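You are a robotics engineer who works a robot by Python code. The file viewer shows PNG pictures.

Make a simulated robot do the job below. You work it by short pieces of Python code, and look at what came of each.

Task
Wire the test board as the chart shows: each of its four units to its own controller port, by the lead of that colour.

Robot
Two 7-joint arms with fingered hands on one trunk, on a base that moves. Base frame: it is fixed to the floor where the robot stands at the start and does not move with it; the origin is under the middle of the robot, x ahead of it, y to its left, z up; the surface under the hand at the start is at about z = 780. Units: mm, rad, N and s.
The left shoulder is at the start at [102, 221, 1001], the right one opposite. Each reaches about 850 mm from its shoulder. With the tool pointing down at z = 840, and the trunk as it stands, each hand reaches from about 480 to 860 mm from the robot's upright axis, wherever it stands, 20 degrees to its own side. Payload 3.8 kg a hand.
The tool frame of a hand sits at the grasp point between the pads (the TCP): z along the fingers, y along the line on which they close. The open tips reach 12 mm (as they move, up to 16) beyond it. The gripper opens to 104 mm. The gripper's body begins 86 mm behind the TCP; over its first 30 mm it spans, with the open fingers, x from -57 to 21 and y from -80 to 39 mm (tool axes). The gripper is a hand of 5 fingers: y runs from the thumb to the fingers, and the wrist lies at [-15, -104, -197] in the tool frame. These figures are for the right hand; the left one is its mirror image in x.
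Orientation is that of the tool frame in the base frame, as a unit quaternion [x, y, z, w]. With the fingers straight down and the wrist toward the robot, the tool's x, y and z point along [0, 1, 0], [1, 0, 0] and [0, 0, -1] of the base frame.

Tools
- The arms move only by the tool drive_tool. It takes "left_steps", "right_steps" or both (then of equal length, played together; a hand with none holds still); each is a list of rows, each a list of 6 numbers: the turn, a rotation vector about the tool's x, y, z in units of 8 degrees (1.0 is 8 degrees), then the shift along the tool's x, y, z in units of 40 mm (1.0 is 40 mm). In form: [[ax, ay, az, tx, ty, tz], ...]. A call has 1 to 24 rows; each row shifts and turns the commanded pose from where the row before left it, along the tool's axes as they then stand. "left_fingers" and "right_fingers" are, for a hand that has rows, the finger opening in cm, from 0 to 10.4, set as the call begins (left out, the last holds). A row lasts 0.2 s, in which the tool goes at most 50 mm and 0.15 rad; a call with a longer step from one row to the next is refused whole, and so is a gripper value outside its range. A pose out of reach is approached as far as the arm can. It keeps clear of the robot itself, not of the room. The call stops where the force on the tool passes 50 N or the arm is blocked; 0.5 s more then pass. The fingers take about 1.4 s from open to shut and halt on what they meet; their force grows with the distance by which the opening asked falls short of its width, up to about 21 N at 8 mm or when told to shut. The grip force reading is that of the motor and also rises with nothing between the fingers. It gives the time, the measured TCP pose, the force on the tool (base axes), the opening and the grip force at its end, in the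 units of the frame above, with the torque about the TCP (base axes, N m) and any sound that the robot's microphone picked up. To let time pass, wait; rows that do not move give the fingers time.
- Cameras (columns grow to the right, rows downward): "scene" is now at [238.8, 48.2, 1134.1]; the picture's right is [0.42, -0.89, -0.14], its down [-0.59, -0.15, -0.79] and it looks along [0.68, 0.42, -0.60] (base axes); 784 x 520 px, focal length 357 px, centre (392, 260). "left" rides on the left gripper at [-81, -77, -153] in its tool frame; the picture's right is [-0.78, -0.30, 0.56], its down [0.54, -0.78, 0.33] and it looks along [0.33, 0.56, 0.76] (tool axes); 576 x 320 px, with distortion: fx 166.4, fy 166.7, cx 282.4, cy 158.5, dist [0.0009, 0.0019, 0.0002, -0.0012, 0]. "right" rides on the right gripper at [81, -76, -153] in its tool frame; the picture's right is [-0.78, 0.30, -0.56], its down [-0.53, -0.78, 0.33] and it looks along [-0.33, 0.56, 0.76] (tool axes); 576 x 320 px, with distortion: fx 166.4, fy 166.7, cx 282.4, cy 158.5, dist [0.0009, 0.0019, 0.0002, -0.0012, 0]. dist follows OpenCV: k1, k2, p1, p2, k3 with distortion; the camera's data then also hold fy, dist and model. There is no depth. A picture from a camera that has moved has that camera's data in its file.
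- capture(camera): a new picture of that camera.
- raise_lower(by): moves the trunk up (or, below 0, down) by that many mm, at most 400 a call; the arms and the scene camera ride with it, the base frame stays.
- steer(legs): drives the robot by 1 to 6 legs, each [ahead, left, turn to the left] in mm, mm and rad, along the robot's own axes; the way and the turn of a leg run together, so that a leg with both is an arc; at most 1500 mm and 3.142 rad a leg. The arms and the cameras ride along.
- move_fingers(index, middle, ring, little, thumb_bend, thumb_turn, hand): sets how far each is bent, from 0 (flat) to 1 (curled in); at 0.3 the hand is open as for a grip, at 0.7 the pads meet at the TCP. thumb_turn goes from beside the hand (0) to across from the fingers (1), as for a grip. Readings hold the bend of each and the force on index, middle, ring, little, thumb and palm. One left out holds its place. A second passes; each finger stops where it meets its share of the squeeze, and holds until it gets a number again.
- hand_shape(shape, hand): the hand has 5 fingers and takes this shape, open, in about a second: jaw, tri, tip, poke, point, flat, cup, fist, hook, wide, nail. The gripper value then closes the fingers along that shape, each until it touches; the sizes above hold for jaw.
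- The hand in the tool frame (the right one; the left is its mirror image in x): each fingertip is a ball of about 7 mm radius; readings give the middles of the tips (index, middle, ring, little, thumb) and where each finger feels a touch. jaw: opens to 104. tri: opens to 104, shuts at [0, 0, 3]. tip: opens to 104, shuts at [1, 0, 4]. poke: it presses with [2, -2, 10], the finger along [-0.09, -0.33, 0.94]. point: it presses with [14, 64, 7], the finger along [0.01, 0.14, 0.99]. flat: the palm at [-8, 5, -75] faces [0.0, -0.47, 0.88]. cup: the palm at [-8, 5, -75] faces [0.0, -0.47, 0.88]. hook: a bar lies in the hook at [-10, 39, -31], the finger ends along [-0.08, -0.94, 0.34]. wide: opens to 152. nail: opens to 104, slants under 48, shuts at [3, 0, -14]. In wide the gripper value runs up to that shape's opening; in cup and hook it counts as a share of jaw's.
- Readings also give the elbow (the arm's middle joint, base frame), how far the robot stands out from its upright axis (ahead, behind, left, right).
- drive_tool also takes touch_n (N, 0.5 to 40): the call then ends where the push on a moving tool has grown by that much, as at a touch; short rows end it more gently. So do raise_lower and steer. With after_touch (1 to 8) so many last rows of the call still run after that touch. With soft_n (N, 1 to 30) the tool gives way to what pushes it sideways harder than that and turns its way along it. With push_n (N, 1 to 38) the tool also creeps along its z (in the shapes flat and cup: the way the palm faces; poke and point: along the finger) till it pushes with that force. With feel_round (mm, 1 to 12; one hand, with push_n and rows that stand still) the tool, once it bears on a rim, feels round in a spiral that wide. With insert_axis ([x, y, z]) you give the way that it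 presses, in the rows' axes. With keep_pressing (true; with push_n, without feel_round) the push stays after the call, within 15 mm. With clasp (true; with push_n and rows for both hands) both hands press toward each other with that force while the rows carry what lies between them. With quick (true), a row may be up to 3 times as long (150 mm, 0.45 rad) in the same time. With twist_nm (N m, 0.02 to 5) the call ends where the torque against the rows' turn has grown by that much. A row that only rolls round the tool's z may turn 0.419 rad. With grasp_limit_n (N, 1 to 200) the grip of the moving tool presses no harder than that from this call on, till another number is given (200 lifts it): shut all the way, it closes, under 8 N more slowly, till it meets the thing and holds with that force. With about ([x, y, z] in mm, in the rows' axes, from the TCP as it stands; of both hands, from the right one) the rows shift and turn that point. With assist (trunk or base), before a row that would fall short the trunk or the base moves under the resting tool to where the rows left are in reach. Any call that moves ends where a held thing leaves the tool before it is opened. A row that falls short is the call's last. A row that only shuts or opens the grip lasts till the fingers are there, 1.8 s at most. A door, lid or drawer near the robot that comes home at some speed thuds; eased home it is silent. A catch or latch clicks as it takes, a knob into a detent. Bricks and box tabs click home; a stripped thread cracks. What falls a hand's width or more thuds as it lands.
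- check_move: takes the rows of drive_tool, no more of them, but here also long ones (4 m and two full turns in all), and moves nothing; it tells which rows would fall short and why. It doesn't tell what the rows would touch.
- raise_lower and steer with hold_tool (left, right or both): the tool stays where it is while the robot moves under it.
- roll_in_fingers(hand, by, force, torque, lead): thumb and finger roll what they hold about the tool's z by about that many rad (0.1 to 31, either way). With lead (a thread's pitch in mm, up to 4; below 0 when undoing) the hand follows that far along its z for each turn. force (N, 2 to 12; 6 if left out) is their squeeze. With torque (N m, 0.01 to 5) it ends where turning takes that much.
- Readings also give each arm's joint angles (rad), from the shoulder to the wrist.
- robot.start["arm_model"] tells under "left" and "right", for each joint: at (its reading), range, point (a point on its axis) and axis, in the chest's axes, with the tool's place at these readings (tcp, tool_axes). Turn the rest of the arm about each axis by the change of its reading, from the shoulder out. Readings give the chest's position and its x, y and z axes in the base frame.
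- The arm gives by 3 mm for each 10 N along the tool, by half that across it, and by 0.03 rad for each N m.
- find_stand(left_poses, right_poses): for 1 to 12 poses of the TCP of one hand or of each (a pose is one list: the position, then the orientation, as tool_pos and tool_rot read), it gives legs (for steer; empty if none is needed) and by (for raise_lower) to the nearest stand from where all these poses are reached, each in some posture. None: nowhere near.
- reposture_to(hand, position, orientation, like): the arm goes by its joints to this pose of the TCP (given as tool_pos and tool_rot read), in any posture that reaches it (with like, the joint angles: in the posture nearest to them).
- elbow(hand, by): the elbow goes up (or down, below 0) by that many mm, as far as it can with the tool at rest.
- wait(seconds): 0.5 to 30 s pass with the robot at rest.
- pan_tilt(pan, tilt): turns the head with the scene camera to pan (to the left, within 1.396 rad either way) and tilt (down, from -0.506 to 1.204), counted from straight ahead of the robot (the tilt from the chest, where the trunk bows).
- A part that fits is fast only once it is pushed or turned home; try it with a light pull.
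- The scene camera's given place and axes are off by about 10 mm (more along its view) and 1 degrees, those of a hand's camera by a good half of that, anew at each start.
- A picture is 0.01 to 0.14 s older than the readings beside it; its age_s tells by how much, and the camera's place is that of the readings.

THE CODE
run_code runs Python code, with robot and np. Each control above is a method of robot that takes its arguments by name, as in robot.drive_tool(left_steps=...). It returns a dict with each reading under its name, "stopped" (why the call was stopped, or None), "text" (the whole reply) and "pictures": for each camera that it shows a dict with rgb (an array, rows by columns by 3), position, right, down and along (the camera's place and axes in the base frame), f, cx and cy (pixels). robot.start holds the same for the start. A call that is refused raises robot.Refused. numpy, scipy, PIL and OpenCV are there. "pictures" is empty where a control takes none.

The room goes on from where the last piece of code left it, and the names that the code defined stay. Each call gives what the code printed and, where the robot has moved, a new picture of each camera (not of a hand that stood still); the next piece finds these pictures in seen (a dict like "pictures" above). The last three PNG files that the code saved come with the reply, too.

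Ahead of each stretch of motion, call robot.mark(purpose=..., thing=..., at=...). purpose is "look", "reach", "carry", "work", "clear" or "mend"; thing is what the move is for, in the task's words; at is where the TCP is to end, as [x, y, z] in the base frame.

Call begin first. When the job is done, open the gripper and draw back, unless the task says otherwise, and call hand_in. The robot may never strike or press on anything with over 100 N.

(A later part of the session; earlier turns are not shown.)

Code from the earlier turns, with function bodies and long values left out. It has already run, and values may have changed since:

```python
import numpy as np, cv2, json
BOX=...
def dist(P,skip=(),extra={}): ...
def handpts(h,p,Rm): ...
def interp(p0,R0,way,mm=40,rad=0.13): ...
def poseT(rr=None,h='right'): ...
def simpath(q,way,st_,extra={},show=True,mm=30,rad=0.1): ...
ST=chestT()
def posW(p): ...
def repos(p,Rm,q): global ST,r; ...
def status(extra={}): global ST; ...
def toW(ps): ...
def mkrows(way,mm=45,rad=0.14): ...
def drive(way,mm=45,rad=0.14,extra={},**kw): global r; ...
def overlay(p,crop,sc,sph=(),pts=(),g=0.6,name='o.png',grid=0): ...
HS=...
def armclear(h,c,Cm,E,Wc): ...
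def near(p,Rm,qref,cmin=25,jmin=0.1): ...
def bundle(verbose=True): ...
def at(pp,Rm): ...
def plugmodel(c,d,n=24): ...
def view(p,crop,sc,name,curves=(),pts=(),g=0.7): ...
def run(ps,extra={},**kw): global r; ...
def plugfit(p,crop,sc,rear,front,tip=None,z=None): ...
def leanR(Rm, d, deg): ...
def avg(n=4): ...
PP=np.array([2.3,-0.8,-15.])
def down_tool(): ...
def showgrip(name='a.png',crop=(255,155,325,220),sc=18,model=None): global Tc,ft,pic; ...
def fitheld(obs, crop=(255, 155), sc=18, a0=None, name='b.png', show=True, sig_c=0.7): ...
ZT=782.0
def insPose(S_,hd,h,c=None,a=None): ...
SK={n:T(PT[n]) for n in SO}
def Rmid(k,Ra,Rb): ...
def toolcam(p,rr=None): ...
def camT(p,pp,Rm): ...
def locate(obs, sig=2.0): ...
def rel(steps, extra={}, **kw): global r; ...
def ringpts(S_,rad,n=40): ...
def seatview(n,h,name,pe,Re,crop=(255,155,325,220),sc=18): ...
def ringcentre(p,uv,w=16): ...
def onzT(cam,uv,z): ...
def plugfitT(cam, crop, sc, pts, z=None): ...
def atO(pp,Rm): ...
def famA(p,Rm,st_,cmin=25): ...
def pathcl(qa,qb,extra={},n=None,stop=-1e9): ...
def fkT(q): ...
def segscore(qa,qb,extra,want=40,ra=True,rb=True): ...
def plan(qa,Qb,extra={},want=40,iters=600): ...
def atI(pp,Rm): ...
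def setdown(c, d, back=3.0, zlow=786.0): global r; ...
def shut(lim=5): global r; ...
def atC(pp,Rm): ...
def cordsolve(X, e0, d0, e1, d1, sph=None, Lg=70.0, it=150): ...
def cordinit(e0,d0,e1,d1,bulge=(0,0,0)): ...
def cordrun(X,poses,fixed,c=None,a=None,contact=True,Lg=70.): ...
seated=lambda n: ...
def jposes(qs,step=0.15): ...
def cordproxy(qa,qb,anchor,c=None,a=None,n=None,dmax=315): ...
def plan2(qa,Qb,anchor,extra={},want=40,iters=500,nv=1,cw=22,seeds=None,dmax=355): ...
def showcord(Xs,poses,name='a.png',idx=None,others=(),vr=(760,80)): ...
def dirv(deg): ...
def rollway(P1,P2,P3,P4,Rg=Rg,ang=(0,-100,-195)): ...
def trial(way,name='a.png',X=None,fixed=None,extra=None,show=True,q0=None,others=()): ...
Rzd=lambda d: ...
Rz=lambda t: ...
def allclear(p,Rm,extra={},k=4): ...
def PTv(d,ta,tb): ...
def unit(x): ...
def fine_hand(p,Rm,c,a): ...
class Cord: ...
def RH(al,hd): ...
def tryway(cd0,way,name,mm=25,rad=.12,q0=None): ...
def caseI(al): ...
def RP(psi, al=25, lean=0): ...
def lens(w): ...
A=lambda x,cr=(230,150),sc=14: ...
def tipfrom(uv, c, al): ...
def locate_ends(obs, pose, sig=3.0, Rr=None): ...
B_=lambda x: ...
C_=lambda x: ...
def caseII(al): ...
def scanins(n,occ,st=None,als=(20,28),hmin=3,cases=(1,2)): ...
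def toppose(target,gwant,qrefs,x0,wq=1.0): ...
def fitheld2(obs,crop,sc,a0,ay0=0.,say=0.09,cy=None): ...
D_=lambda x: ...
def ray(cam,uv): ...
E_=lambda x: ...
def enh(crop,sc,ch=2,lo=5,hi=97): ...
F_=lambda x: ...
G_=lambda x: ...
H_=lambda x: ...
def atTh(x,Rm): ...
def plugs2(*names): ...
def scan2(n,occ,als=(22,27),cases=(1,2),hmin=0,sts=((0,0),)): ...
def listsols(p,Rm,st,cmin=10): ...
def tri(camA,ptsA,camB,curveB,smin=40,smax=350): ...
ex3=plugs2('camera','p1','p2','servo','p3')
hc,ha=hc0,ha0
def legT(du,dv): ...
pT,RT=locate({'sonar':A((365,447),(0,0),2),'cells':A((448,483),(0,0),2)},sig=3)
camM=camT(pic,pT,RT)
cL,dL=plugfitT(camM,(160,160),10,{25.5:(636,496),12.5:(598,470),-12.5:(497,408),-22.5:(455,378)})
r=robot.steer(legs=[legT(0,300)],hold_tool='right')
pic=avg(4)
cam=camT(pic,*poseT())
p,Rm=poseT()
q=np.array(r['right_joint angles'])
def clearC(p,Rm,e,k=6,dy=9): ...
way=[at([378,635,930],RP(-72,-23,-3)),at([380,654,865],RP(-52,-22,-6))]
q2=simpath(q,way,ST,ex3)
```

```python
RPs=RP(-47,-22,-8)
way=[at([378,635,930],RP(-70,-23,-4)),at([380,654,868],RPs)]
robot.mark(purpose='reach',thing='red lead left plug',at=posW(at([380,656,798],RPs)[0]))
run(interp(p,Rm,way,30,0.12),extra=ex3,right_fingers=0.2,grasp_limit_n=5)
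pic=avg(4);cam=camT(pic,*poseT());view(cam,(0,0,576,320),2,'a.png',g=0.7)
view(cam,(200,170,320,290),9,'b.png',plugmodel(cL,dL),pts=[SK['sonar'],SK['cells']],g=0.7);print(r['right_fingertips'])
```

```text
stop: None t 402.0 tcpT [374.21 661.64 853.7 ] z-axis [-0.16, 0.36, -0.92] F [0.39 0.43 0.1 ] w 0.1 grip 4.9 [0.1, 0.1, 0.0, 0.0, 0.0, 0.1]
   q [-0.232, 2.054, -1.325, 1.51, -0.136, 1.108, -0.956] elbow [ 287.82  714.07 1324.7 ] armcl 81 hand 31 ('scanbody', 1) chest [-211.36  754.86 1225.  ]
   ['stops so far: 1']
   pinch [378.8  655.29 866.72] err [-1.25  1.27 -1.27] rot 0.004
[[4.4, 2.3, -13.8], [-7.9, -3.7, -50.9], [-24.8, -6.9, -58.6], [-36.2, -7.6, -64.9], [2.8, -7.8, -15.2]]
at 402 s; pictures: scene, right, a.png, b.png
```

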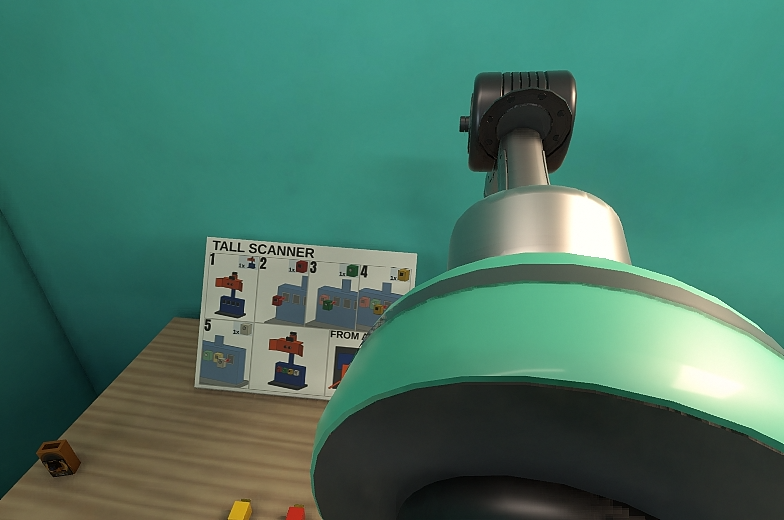

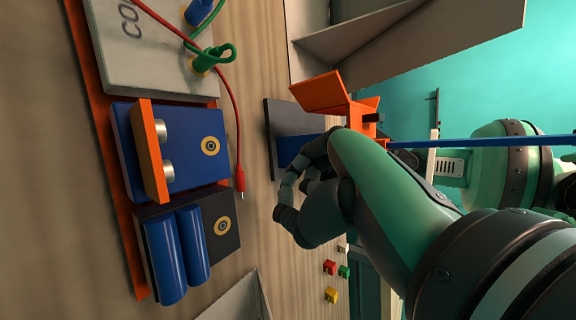

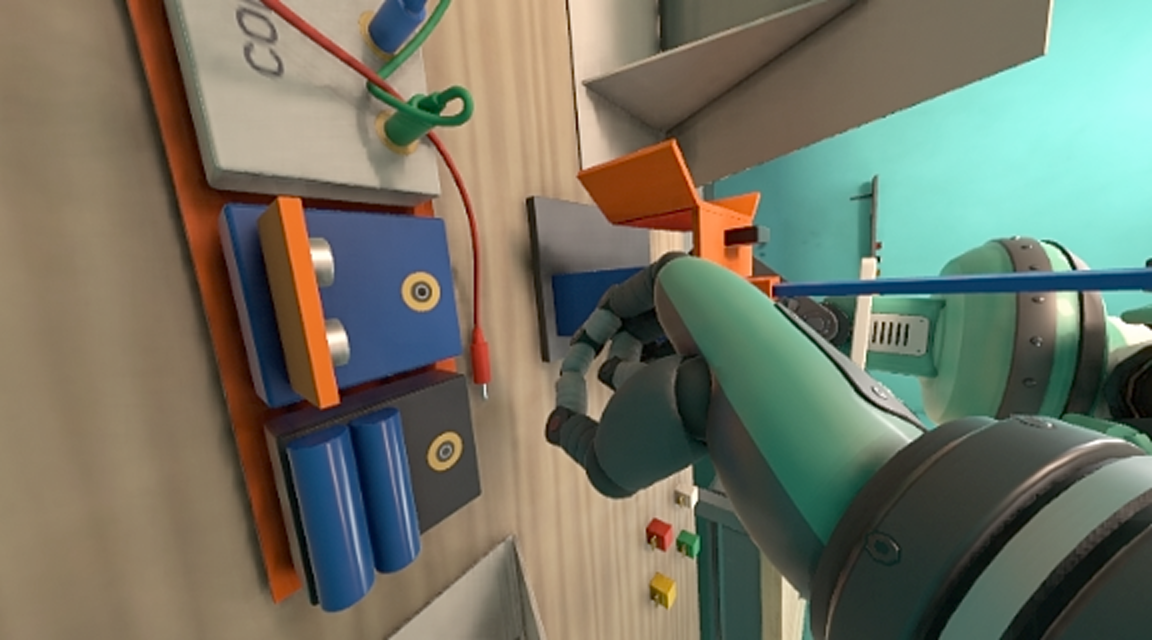

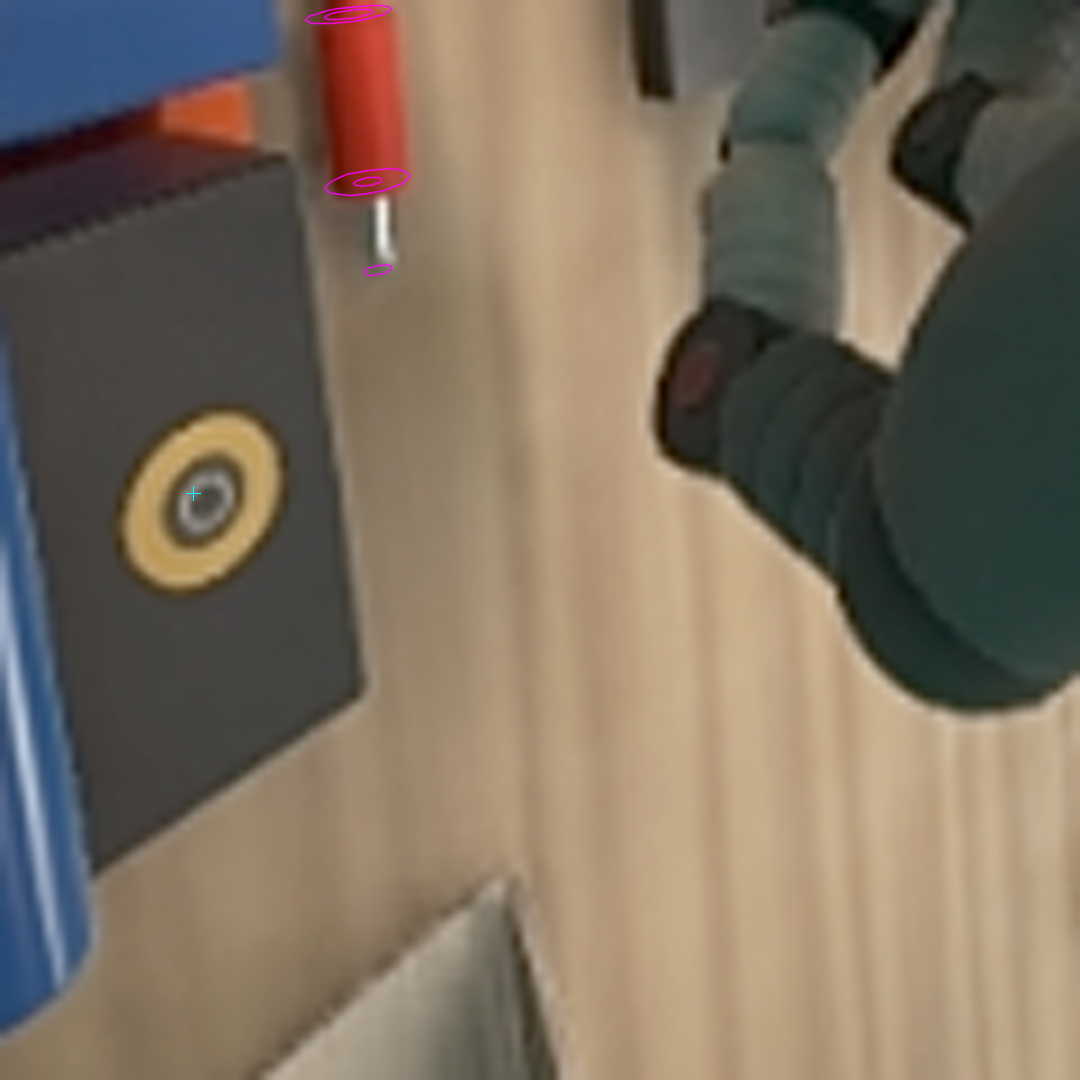

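```python
view(cam,(165,0,255,90),12,'a.png',g=0.6)
view(cam,(220,155,260,205),20,'b.png',g=0.7)
pT,RT=locate({'sonar':A((421,291),(0,0),2),'cells':A((205,501),(200,170),9)},sig=3)
camM=camT(pic,pT,RT);p,Rm=poseT();off=pT-p
```

```text
shift [ 0.43 -0.76 -1.03 -0.88  0.06 -1.68] res [ 0.15 -0.01 -0.17  0.  ]
at 402 s; pictures: a.png, b.png
```

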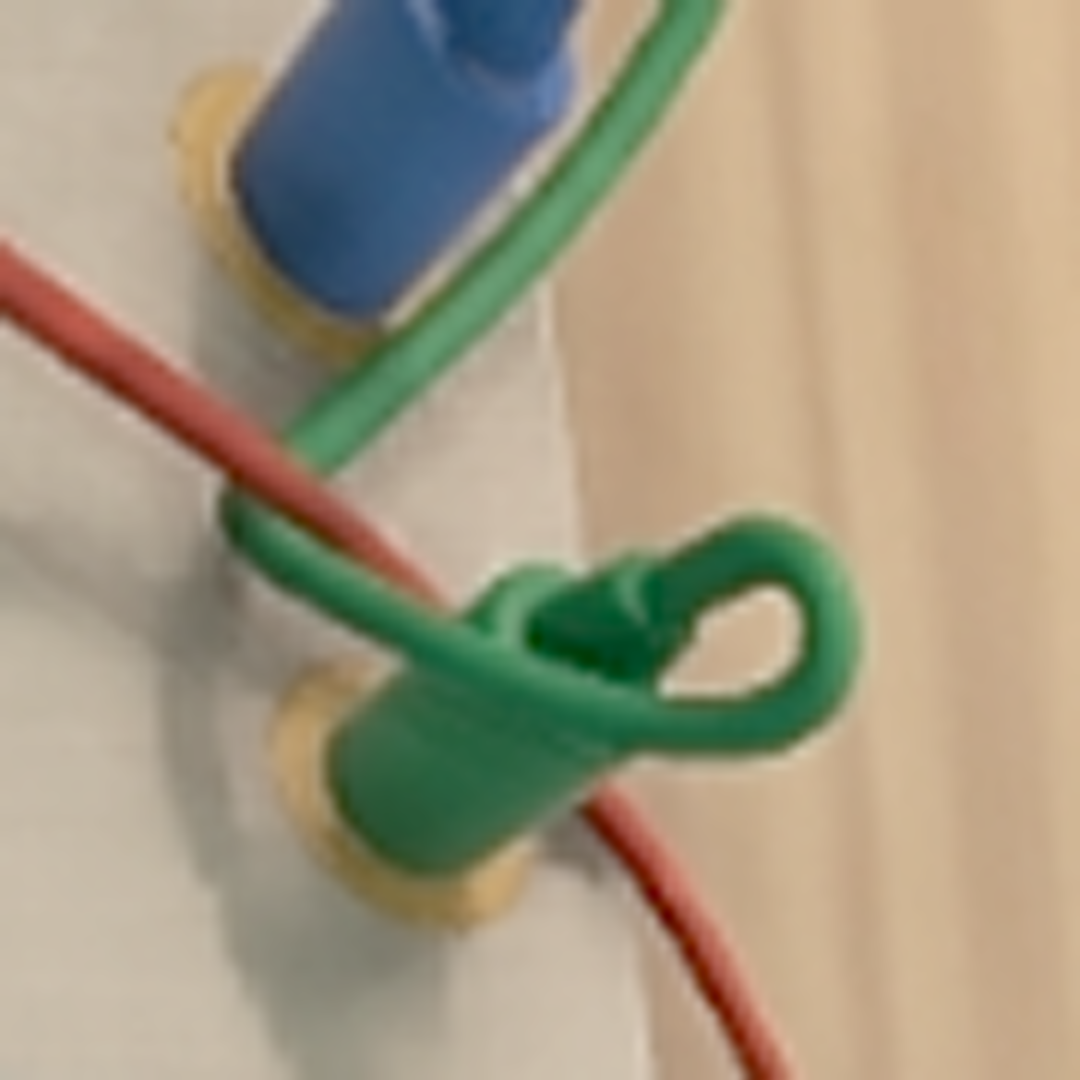

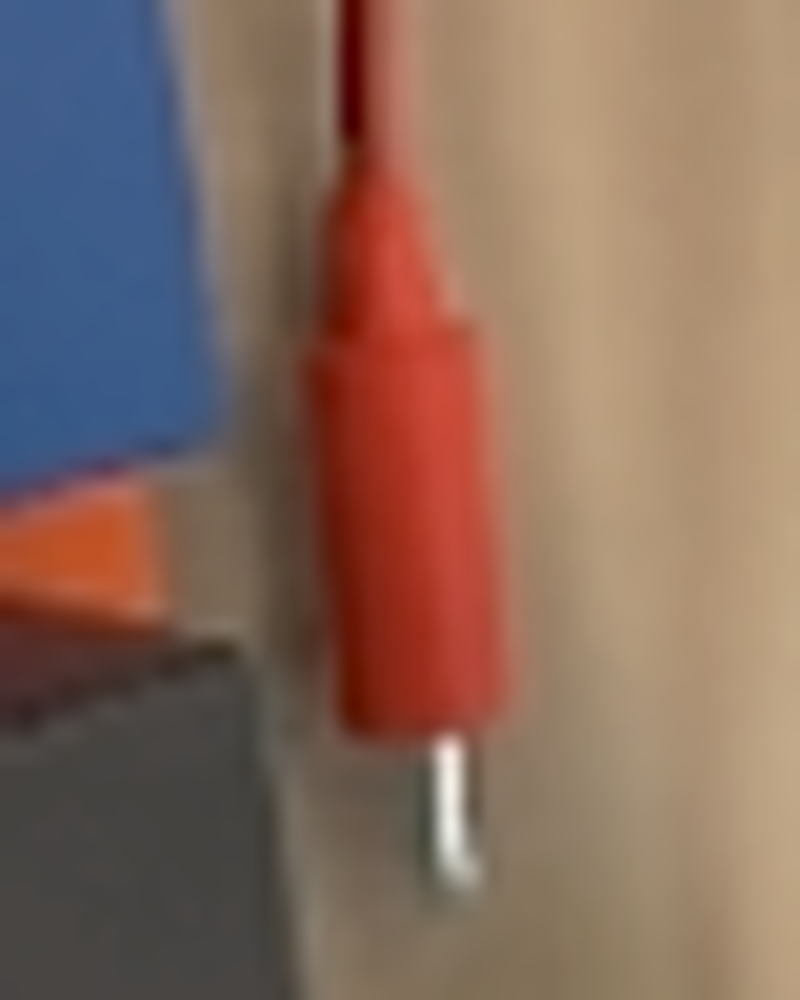

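```python
cL,dL=plugfitT(camM,(220,155),20,{25.5:(452,895),12.5:(428,722),-12.5:(393,345),-22.5:(375,190)})
ft=np.array(r['right_fingertips']);mid=pT+RT@(ft[0]+ft[4])/2;print(pT+RT@ft[0],pT+RT@ft[4])
dxy=(cL-1.0*dL-mid)*[1,1,0];dz=mid[2]-806;print(dxy,dz)
rel([tuple(dxy/2+[0,0,-dz*.27])]*2+[(0,0,-dz*.26),(0,0,-dz*.2)]+[(0,0,-1.2)]*10,extra=ex3,touch_n=1.8)
pic=avg(4);cam=camT(pic,*poseT());p,Rm=poseT();ft=np.array(r['right_fingertips']);print(p+Rm@ft[0],p+Rm@ft[4],r['right_finger forces'])
view(cam,(245,150,325,240),12,'a.png',g=0.6)
```

```text
plug [380.24 655.95 788.  ] dir [0.011, 1.0, 0.0] res [-0.01  0.49  0.17 -0.36 -0.1  -0.14 -0.02  0.01]
[378.19 651.53 863.39] [384.65 658.88 866.65]
[-1.2  -0.26 -0.  ] 59.02282549293875
stop: stopped in row 12 (right hand): the force on the tool changed by as much as was asked; the commanded pose now lies on the row's line, as far along as the tool got t 406.5 tcpT [374.77 659.29 789.2 ] z-axis [-0.16, 0.36, -0.92] F [-0.69  0.13  0.8 ] w 0.1 grip 4.9 [0.0, 0.0, 0.0, 0.0, 0.4, 0.0]
   q [-0.265, 1.852, -1.239, 1.368, -0.216, 1.059, -0.892] elbow [ 299.67  698.52 1270.6 ] armcl 73 hand -3 ('board', 3) chest [-211.69  754.73 1225.  ]
   ['stops so far: 1', "stopped in row 12 (right hand): the force on the tool changed by as much as was asked; the commanded pose now lies on the row's line, as far along as the tool got"]
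   moved [  0.56  -2.35 -64.5 ] tip z 779.5 touch [None, None, None, None, [5.4, -39.5, -29.8]]
[378.26 649.92 799.93] [384.17 658.11 803.43] [0.0, 0.0, 0.0, 0.0, 0.4, 0.0]
at 407 s; pictures: scene, right, a.png
```

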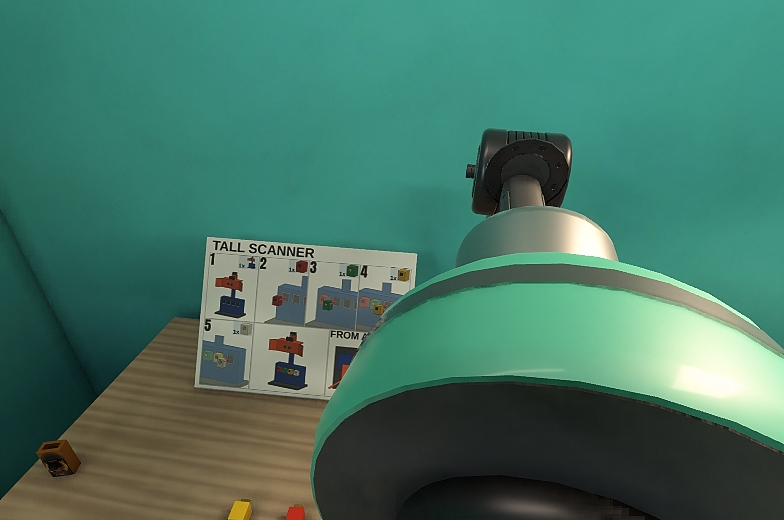

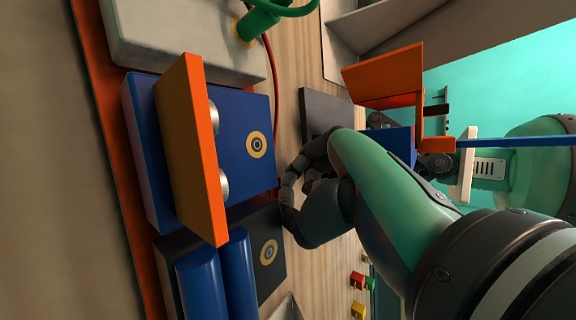

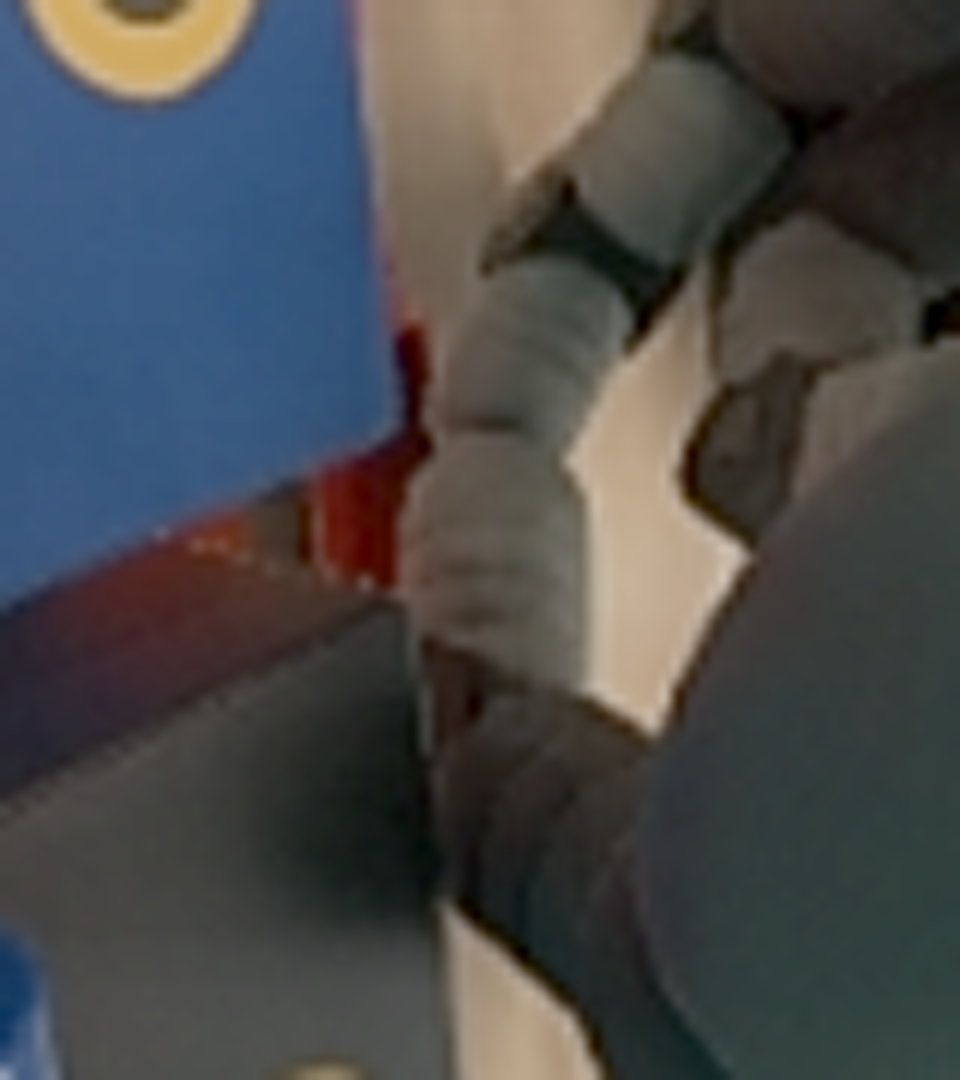

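```python
R2=RP(-34,-22,-3);MID=np.array([3.6,-2.75,-14.5])
tgt=np.r_[(cL-off)[:2]+[0.3,-1.5],802.5]
ps=interp(p,Rm,[(tgt-R2@MID,R2)],10,0.085)+[(tgt-[0,0,k]-R2@MID,R2) for k in range(1,9)]
run(ps,extra=ex3,touch_n=2.0)
pic=avg(4);cam=camT(pic,*poseT());p,Rm=poseT();ft=np.array(r['right_fingertips']);print(p+Rm@ft[0],p+Rm@ft[4],r['right_finger forces'],r.get('right_touch'))
view(cam,(245,150,325,240),12,'a.png',g=0.6)
```

```text
stop: stopped in row 7 (right hand): the force on the tool changed by as much as was asked; the commanded pose now lies on the row's line, as far along as the tool got t 408.5 tcpT [370.83 658.42 788.  ] z-axis [-0.28, 0.25, -0.93] F [0.41 0.53 0.7 ] w 0.1 grip 4.7 [0.0, 0.0, 0.0, 0.0, 0.0, 0.0]
   q [-0.319, 1.836, -1.098, 1.36, -0.48, 1.112, -0.853] elbow [ 300.17  704.23 1264.1 ] armcl 39 hand 4 ('board', 3) chest [-211.87  754.86 1225.  ]
   ['stops so far: 1', "stopped in row 7 (right hand): the force on the tool changed by as much as was asked; the commanded pose now lies on the row's line, as far along as the tool got"]
   pinch [377.24 654.17 801.11] err [-0.82  0.07  5.72] rot 0.007
[376.82 650.85 799.04] [380.86 660.39 801.7 ] [0.0, 0.0, 0.0, 0.0, 0.0, 0.0] None
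at 409 s; pictures: scene, right, a.png
```

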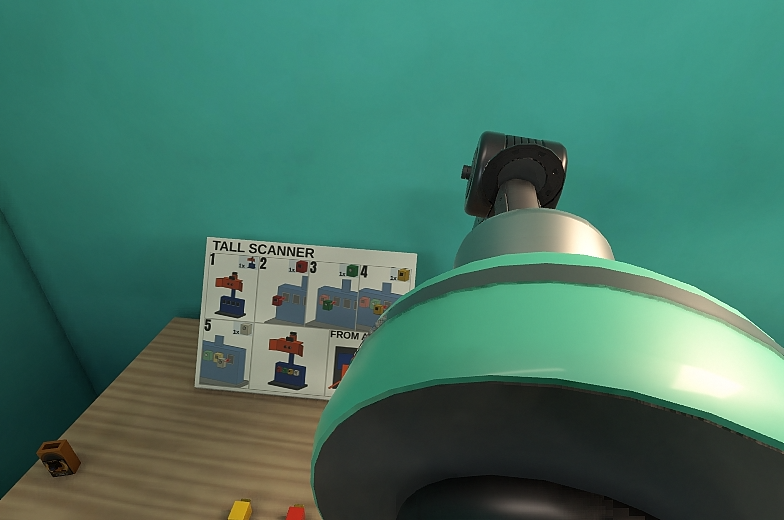

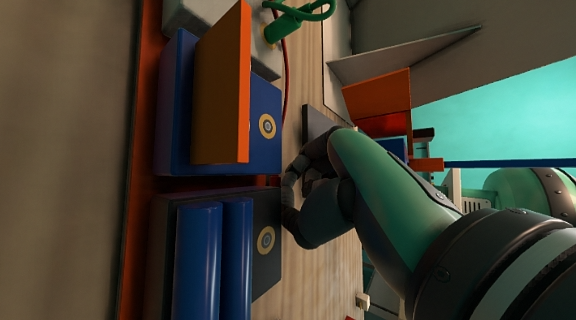

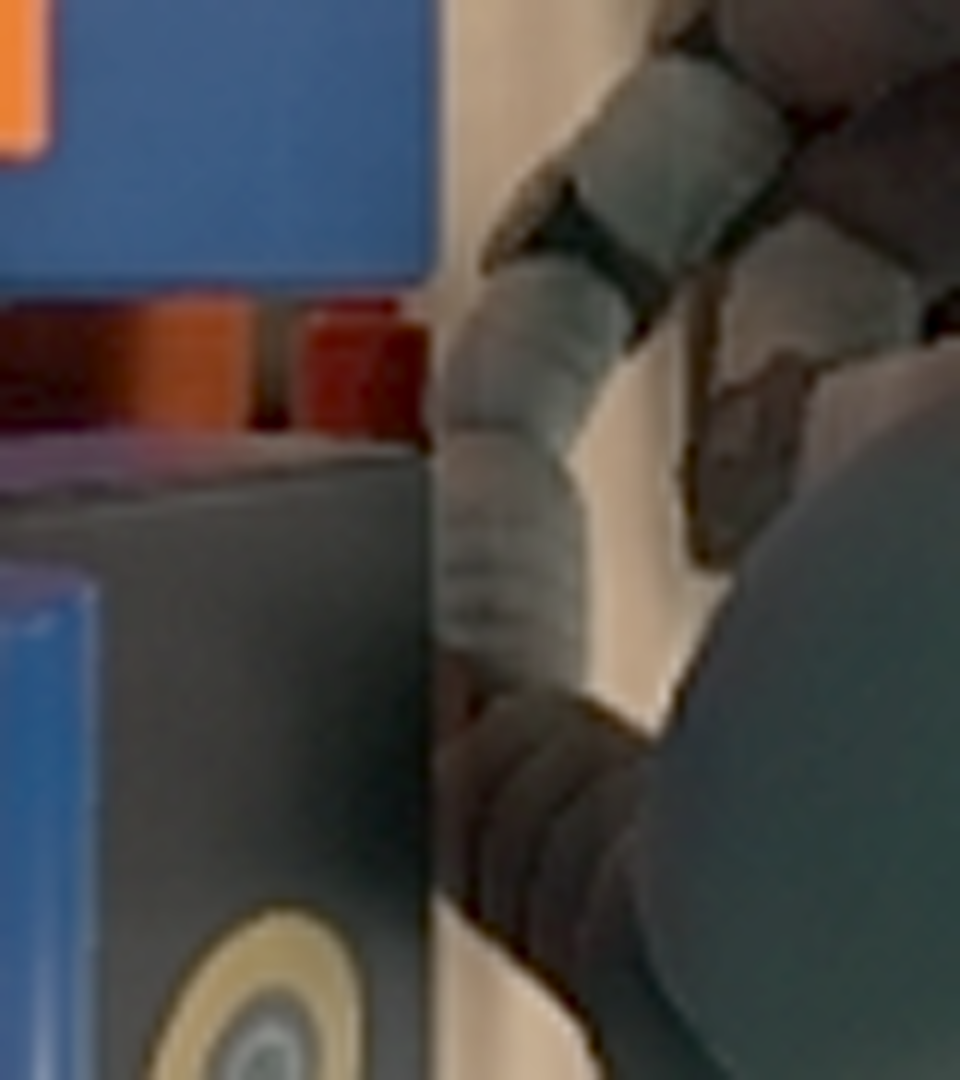

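```python
pT,RT=locate({'sonar':np.array([267.5,125.8]),'cells':np.array([266,240.5])},sig=3)
camM=camT(pic,pT,RT)
print(onzT(camM,A((366,318),(245,150),12),788),camM['position'],pT+RT@ft[0],pT+RT@ft[4])
view(camM,(245,150,325,240),12,'a.png',plugmodel(cL,dL),pts=[pT+RT@ft[0],pT+RT@ft[4]],g=0.5)
view(camM,(240,100,300,270),6,'b.png',pts=[SK['sonar'],SK['cells']],g=0.5)
print(clearC(pT,RT,ex3,6,11));print(r['text'])
```

```text
shift [ 0.15 -0.26 -0.97  1.16  0.12  1.05] res [-0.11  0.01  0.1  -0.01]
[381.76 642.44 788.  ] [514.9  639.23 900.66] [376.99 650.59 798.06] [381.02 660.13 800.73]
[(6.0, 'plate', 3), (8.6, 'board', 4), (10.1, 'table', 0), (19.9, 'scanbody', 8), (28.9, 'fcells', 5), (37.1, 'scanor', 8)]
time_s: 408.5
left_tool_pos: [-255.6, 985.0, 1309.9]
left_tool_rot: [0.071, 0.92, -0.325, 0.206]
left_ft_force: [-0.3, 0.3, 0.3]
left_torque: [-0.03, 0.01, 0.0]
left_gripper_width: 103.7
left_finger_force: 0.0
left_shape: jaw
left_bend: [0.3, 0.3, 0.3, 0.3, 0.3, 0.97]
left_finger forces: [0.0, 0.0, 0.0, 0.0, 0.0, 0.0]
left_fingertips: [[-5.2, 57.9, 3.3], [11.0, 59.3, 3.2], [28.2, 60.2, 0.2], [43.4, 57.2, -18.8], [0.4, -58.9, 3.1]]
left_joint angles: [0.271, 1.873, 0.408, 1.688, 2.461, -1.962, 0.524]
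left_elbow: [-423.5, 759.0, 1323.8]
right_tool_pos: [662.0, 704.2, 788.0]
right_tool_rot: [0.963, -0.19, -0.179, -0.065]
right_ft_force: [0.3, 0.6, 0.7]
right_torque: [-0.01, -0.01, -0.01]
right_gripper_width: 0.1
right_finger_force: 4.7
right_shape: nail
right_bend: [0.77, 0.99, 1.0, 1.0, 0.5, 1.0]
right_finger forces: [0.0, 0.0, 0.0, 0.0, 0.0, 0.0]
right_fingertips: [[4.4, 2.3, -13.8], [-8.7, -3.2, -56.2], [-26.0, -4.9, -63.8], [-36.7, -6.4, -69.0], [1.8, -8.0, -15.0]]
right_joint angles: [-0.319, 1.836, -1.098, 1.36, -0.48, 1.112, -0.853]
right_elbow: [583.9, 735.7, 1264.1]
right joints allow a turn about the tool's z of: [6.283, -4.712]
trunk travel left (down, up): [-296.0, 161.0]
robot x, y, heading: [78.3, 700.6, 1.522]
stands out: [359.0, 367.0, 564.0, 739.0]
chest position: [71.6, 687.8, 1225.0]
chest axes: [[0.047, 0.9965, -0.0696], [-0.9989, 0.0471, -0.0001], [0.0032, 0.0695, 0.9976]]
head pan, tilt: [-1.25, 0.501]
stops so far: 1
stopped in row 7 (right hand): the force on the tool changed by as much as was asked; the commanded pose now lies on the row's line, as far along as the tool got
at 409 s; pictures: a.png, b.png
```

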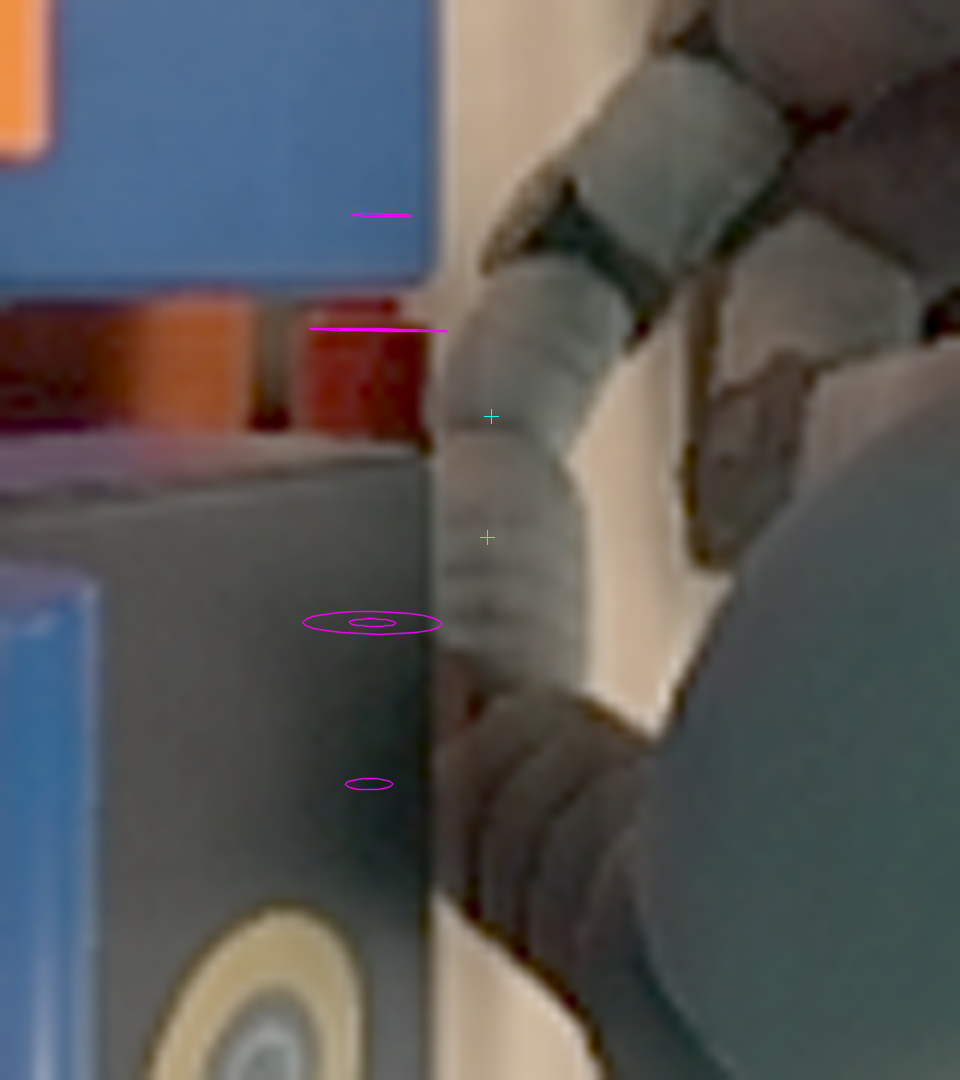

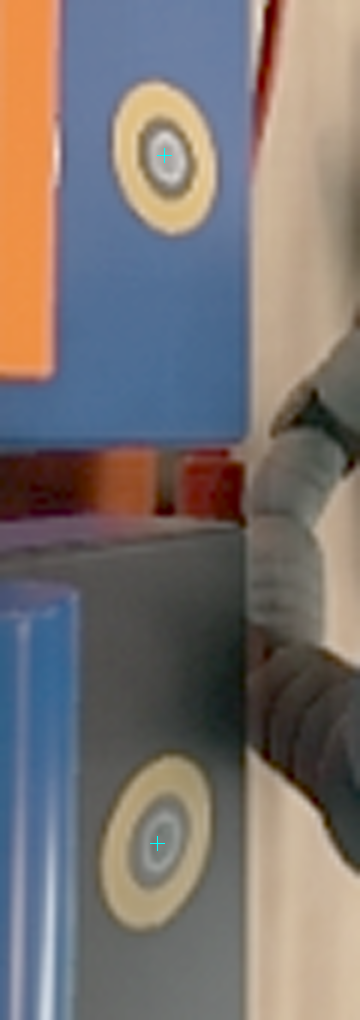

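```python
p,Rm=poseT();off=pT-p
R2=RP(-35,-8,0);MID=np.array([3.4,-2.0,-14.4])
tgt=np.r_[np.array([381.3,655.3])-off[:2],803.0]
print(clearC(tgt-[0,0,5]-R2@MID,R2,ex3,5,6))
m0=p+Rm@MID
ps=interp(p,Rm,[(m0+[0.5,0,3]-Rm@MID,Rm),(tgt-R2@MID,R2)],10,0.085)+[(tgt-[0,0,k]-R2@MID,R2) for k in range(1,10)]
run(ps,extra=ex3,touch_n=2.2,right_fingers=0.7)
pic=avg(4);cam=camT(pic,*poseT());p,Rm=poseT();ft=np.array(r['right_fingertips']);print(p+Rm@ft[0],p+Rm@ft[4],r['right_finger forces'],r.get('right_touch'))
view(cam,(245,150,325,240),12,'a.png',g=0.6)
```

```text
[(0.5, 'plate', 3), (5.3, 'board', 3), (8.1, 'table', 3), (16.3, 'chart2', 20), (17.2, 'scanbody', 8)]
stop: stopped in row 12 (right hand): the force on the tool changed by as much as was asked; the commanded pose now lies on the row's line, as far along as the tool got t 411.4 tcpT [374.47 656.7  785.1 ] z-axis [-0.12, 0.08, -0.99] F [-0.29 -0.45  2.2 ] w 8.1 grip 0.0 [2.1, 0.0, 0.1, 0.0, 0.0, 0.0]
   q [-0.422, 1.902, -0.976, 1.497, -0.663, 0.986, -0.492] elbow [ 301.9  720.5 1275.7] armcl 16 hand 1 ('plate', 3) chest [-211.04  754.4  1225.4 ]
   ['stops so far: 1', "stopped in row 12 (right hand): the force on the tool changed by as much as was asked; the commanded pose now lies on the row's line, as far along as the tool got"]
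   pinch [378.58 654.9  799.62] err [-1.13 -0.3   4.89] rot 0.006
[372.97 644.78 798.3 ] [384.9  664.03 799.77] [2.1, 0.0, 0.1, 0.0, 0.0, 0.0] [[6.5, 5.1, -7.1], None, None, None, None]
at 411 s; pictures: scene, right, a.png
```

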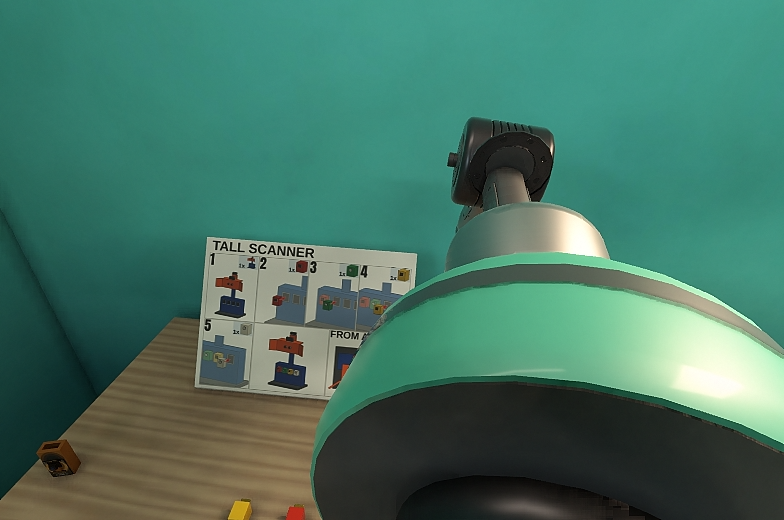

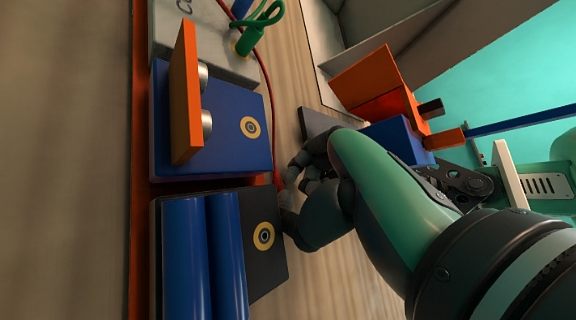

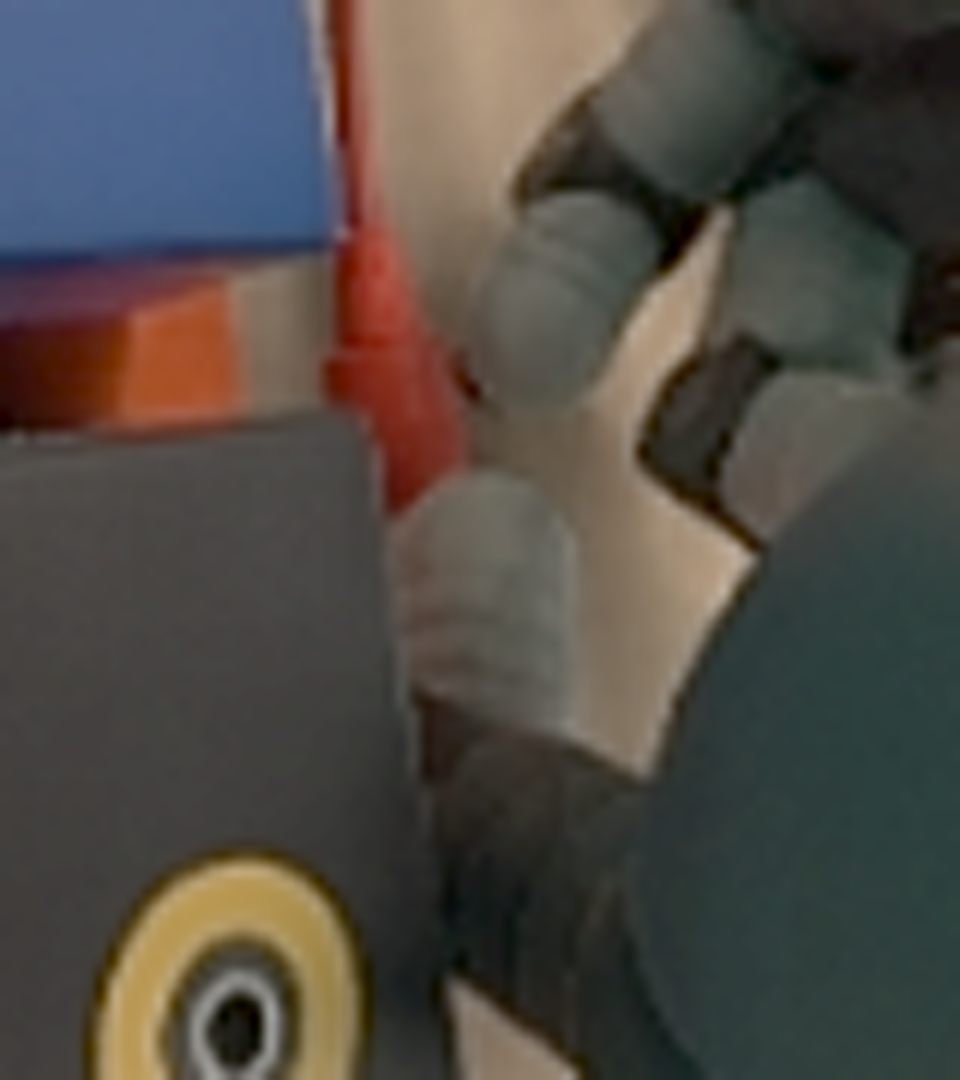

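```python
import inspect
print(BOX)
print(SK)
status()
pic=robot.capture(camera='right')['pictures']['right']
```

```text
{'scanbody': (140, 308, 604, 653, 780, 875), 'scanor': (150, 305, 560, 620, 780, 903), 'wingB': (298, 335, 537, 570, 780, 903), 'wingF': (110, 165, 535, 570, 780, 895), 'scanbase': (132, 320, 538, 672, 780, 790), 'tower': (210, 248, 615, 645, 780, 1090), 'board': (412, 492, 237, 720, 780, 821), 'fsonar': (472, 490, 568, 638, 780, 864), 'fservo': (464, 492, 330, 375, 780, 854), 'fcam': (480, 490, 252, 291, 780, 871), 'fcells': (458, 502, 650, 720, 780, 844), 'table': (0, 575, 0, 1400, 755, 783), 'table2': (165, 575, -700, 0, 755, 782), 'wall': (600, 700, -2000, 2000, 0, 2500), 'plate': (403, 505, 226, 728, 780, 792), 'flens': (469, 482, 262, 281, 838, 859), 'rib1': (150, 240, 173, 181, 780, 1000), 'rib2': (150, 240, 426, 434, 780, 1000), 'cbase': (55, 252, 92, 515, 780, 786)}
{'camera': array([433.75, 271.14, 820.04]), 'servo': array([432.61, 350.92, 820.1 ]), 'p4': array([431.69, 421.25, 820.07]), 'p3': array([431.31, 459.35, 820.08]), 'p2': array([430.91, 497.45, 820.09]), 'p1': array([430.43, 535.78, 820.13]), 'sonar': array([429.52, 605.34, 820.13]), 'cells': array([428.57, 684.58, 820.09])}
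stop: stopped in row 12 (right hand): the force on the tool changed by as much as was asked; the commanded pose now lies on the row's line, as far along as the tool got t 411.4 tcpT [374.47 656.7  785.1 ] z-axis [-0.12, 0.08, -0.99] F [-0.29 -0.45  2.2 ] w 8.1 grip 0.0 [2.1, 0.0, 0.1, 0.0, 0.0, 0.0]
   q [-0.422, 1.902, -0.976, 1.497, -0.663, 0.986, -0.492] elbow [ 301.9  720.5 1275.7] armcl 16 hand 1 ('plate', 3) chest [-211.04  754.4  1225.4 ]
   ['stops so far: 1', "stopped in row 12 (right hand): the force on the tool changed by as much as was asked; the commanded pose now lies on the row's line, as far along as the tool got"]
at 411 s; pictures: none, as the robot has not moved
```

```python
print(HS,PP,hc,ha,ZT)
pic=avg();p0,R0=poseT();cam=camT(pic,p0,R0)
view(cam,(0,0,576,320),3,'a.png',[],list(SK.values()))
view(cam,(220,130,360,240),10,'b.png',[],[])
```

```text
[[   4.    31.   -18.     8. ]
 [   5.    47.   -35.    10. ]
 [   6.    26.   -78.    13. ]
 [   3.   -38.   -16.     8.5]
 [   0.   -50.   -55.    11. ]
 [   0.   -38.   -90.    21. ]
 [ -11.    24.   -32.     9. ]
 [ -29.    22.   -37.     9. ]
 [ -47.    20.   -48.     8.5]
 [ -10.     2.   -30.     8. ]
 [ -27.     0.   -39.     8. ]
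 [ -42.     0.   -46.     7.5]
 [ -44.    16.   -82.    14. ]
 [ -15.     5.   -95.    22. ]
 [ -40.   -20.  -100.    18. ]
 [ -15.   -45.  -125.    34. ]
 [ -15.   -71.  -153.    38. ]
 [  86.   -83.  -163.    21. ]
 [  45.   -80.  -165.    10. ]
 [  20.   -80.  -165.    10. ]
 [ -15.  -104.  -197.    48. ]] [  2.3  -0.8 -15. ] [  6.2  -2.2 -11.3] [ 0.92 -0.02  0.39] 782.0
at 411 s; pictures: a.png, b.png
```

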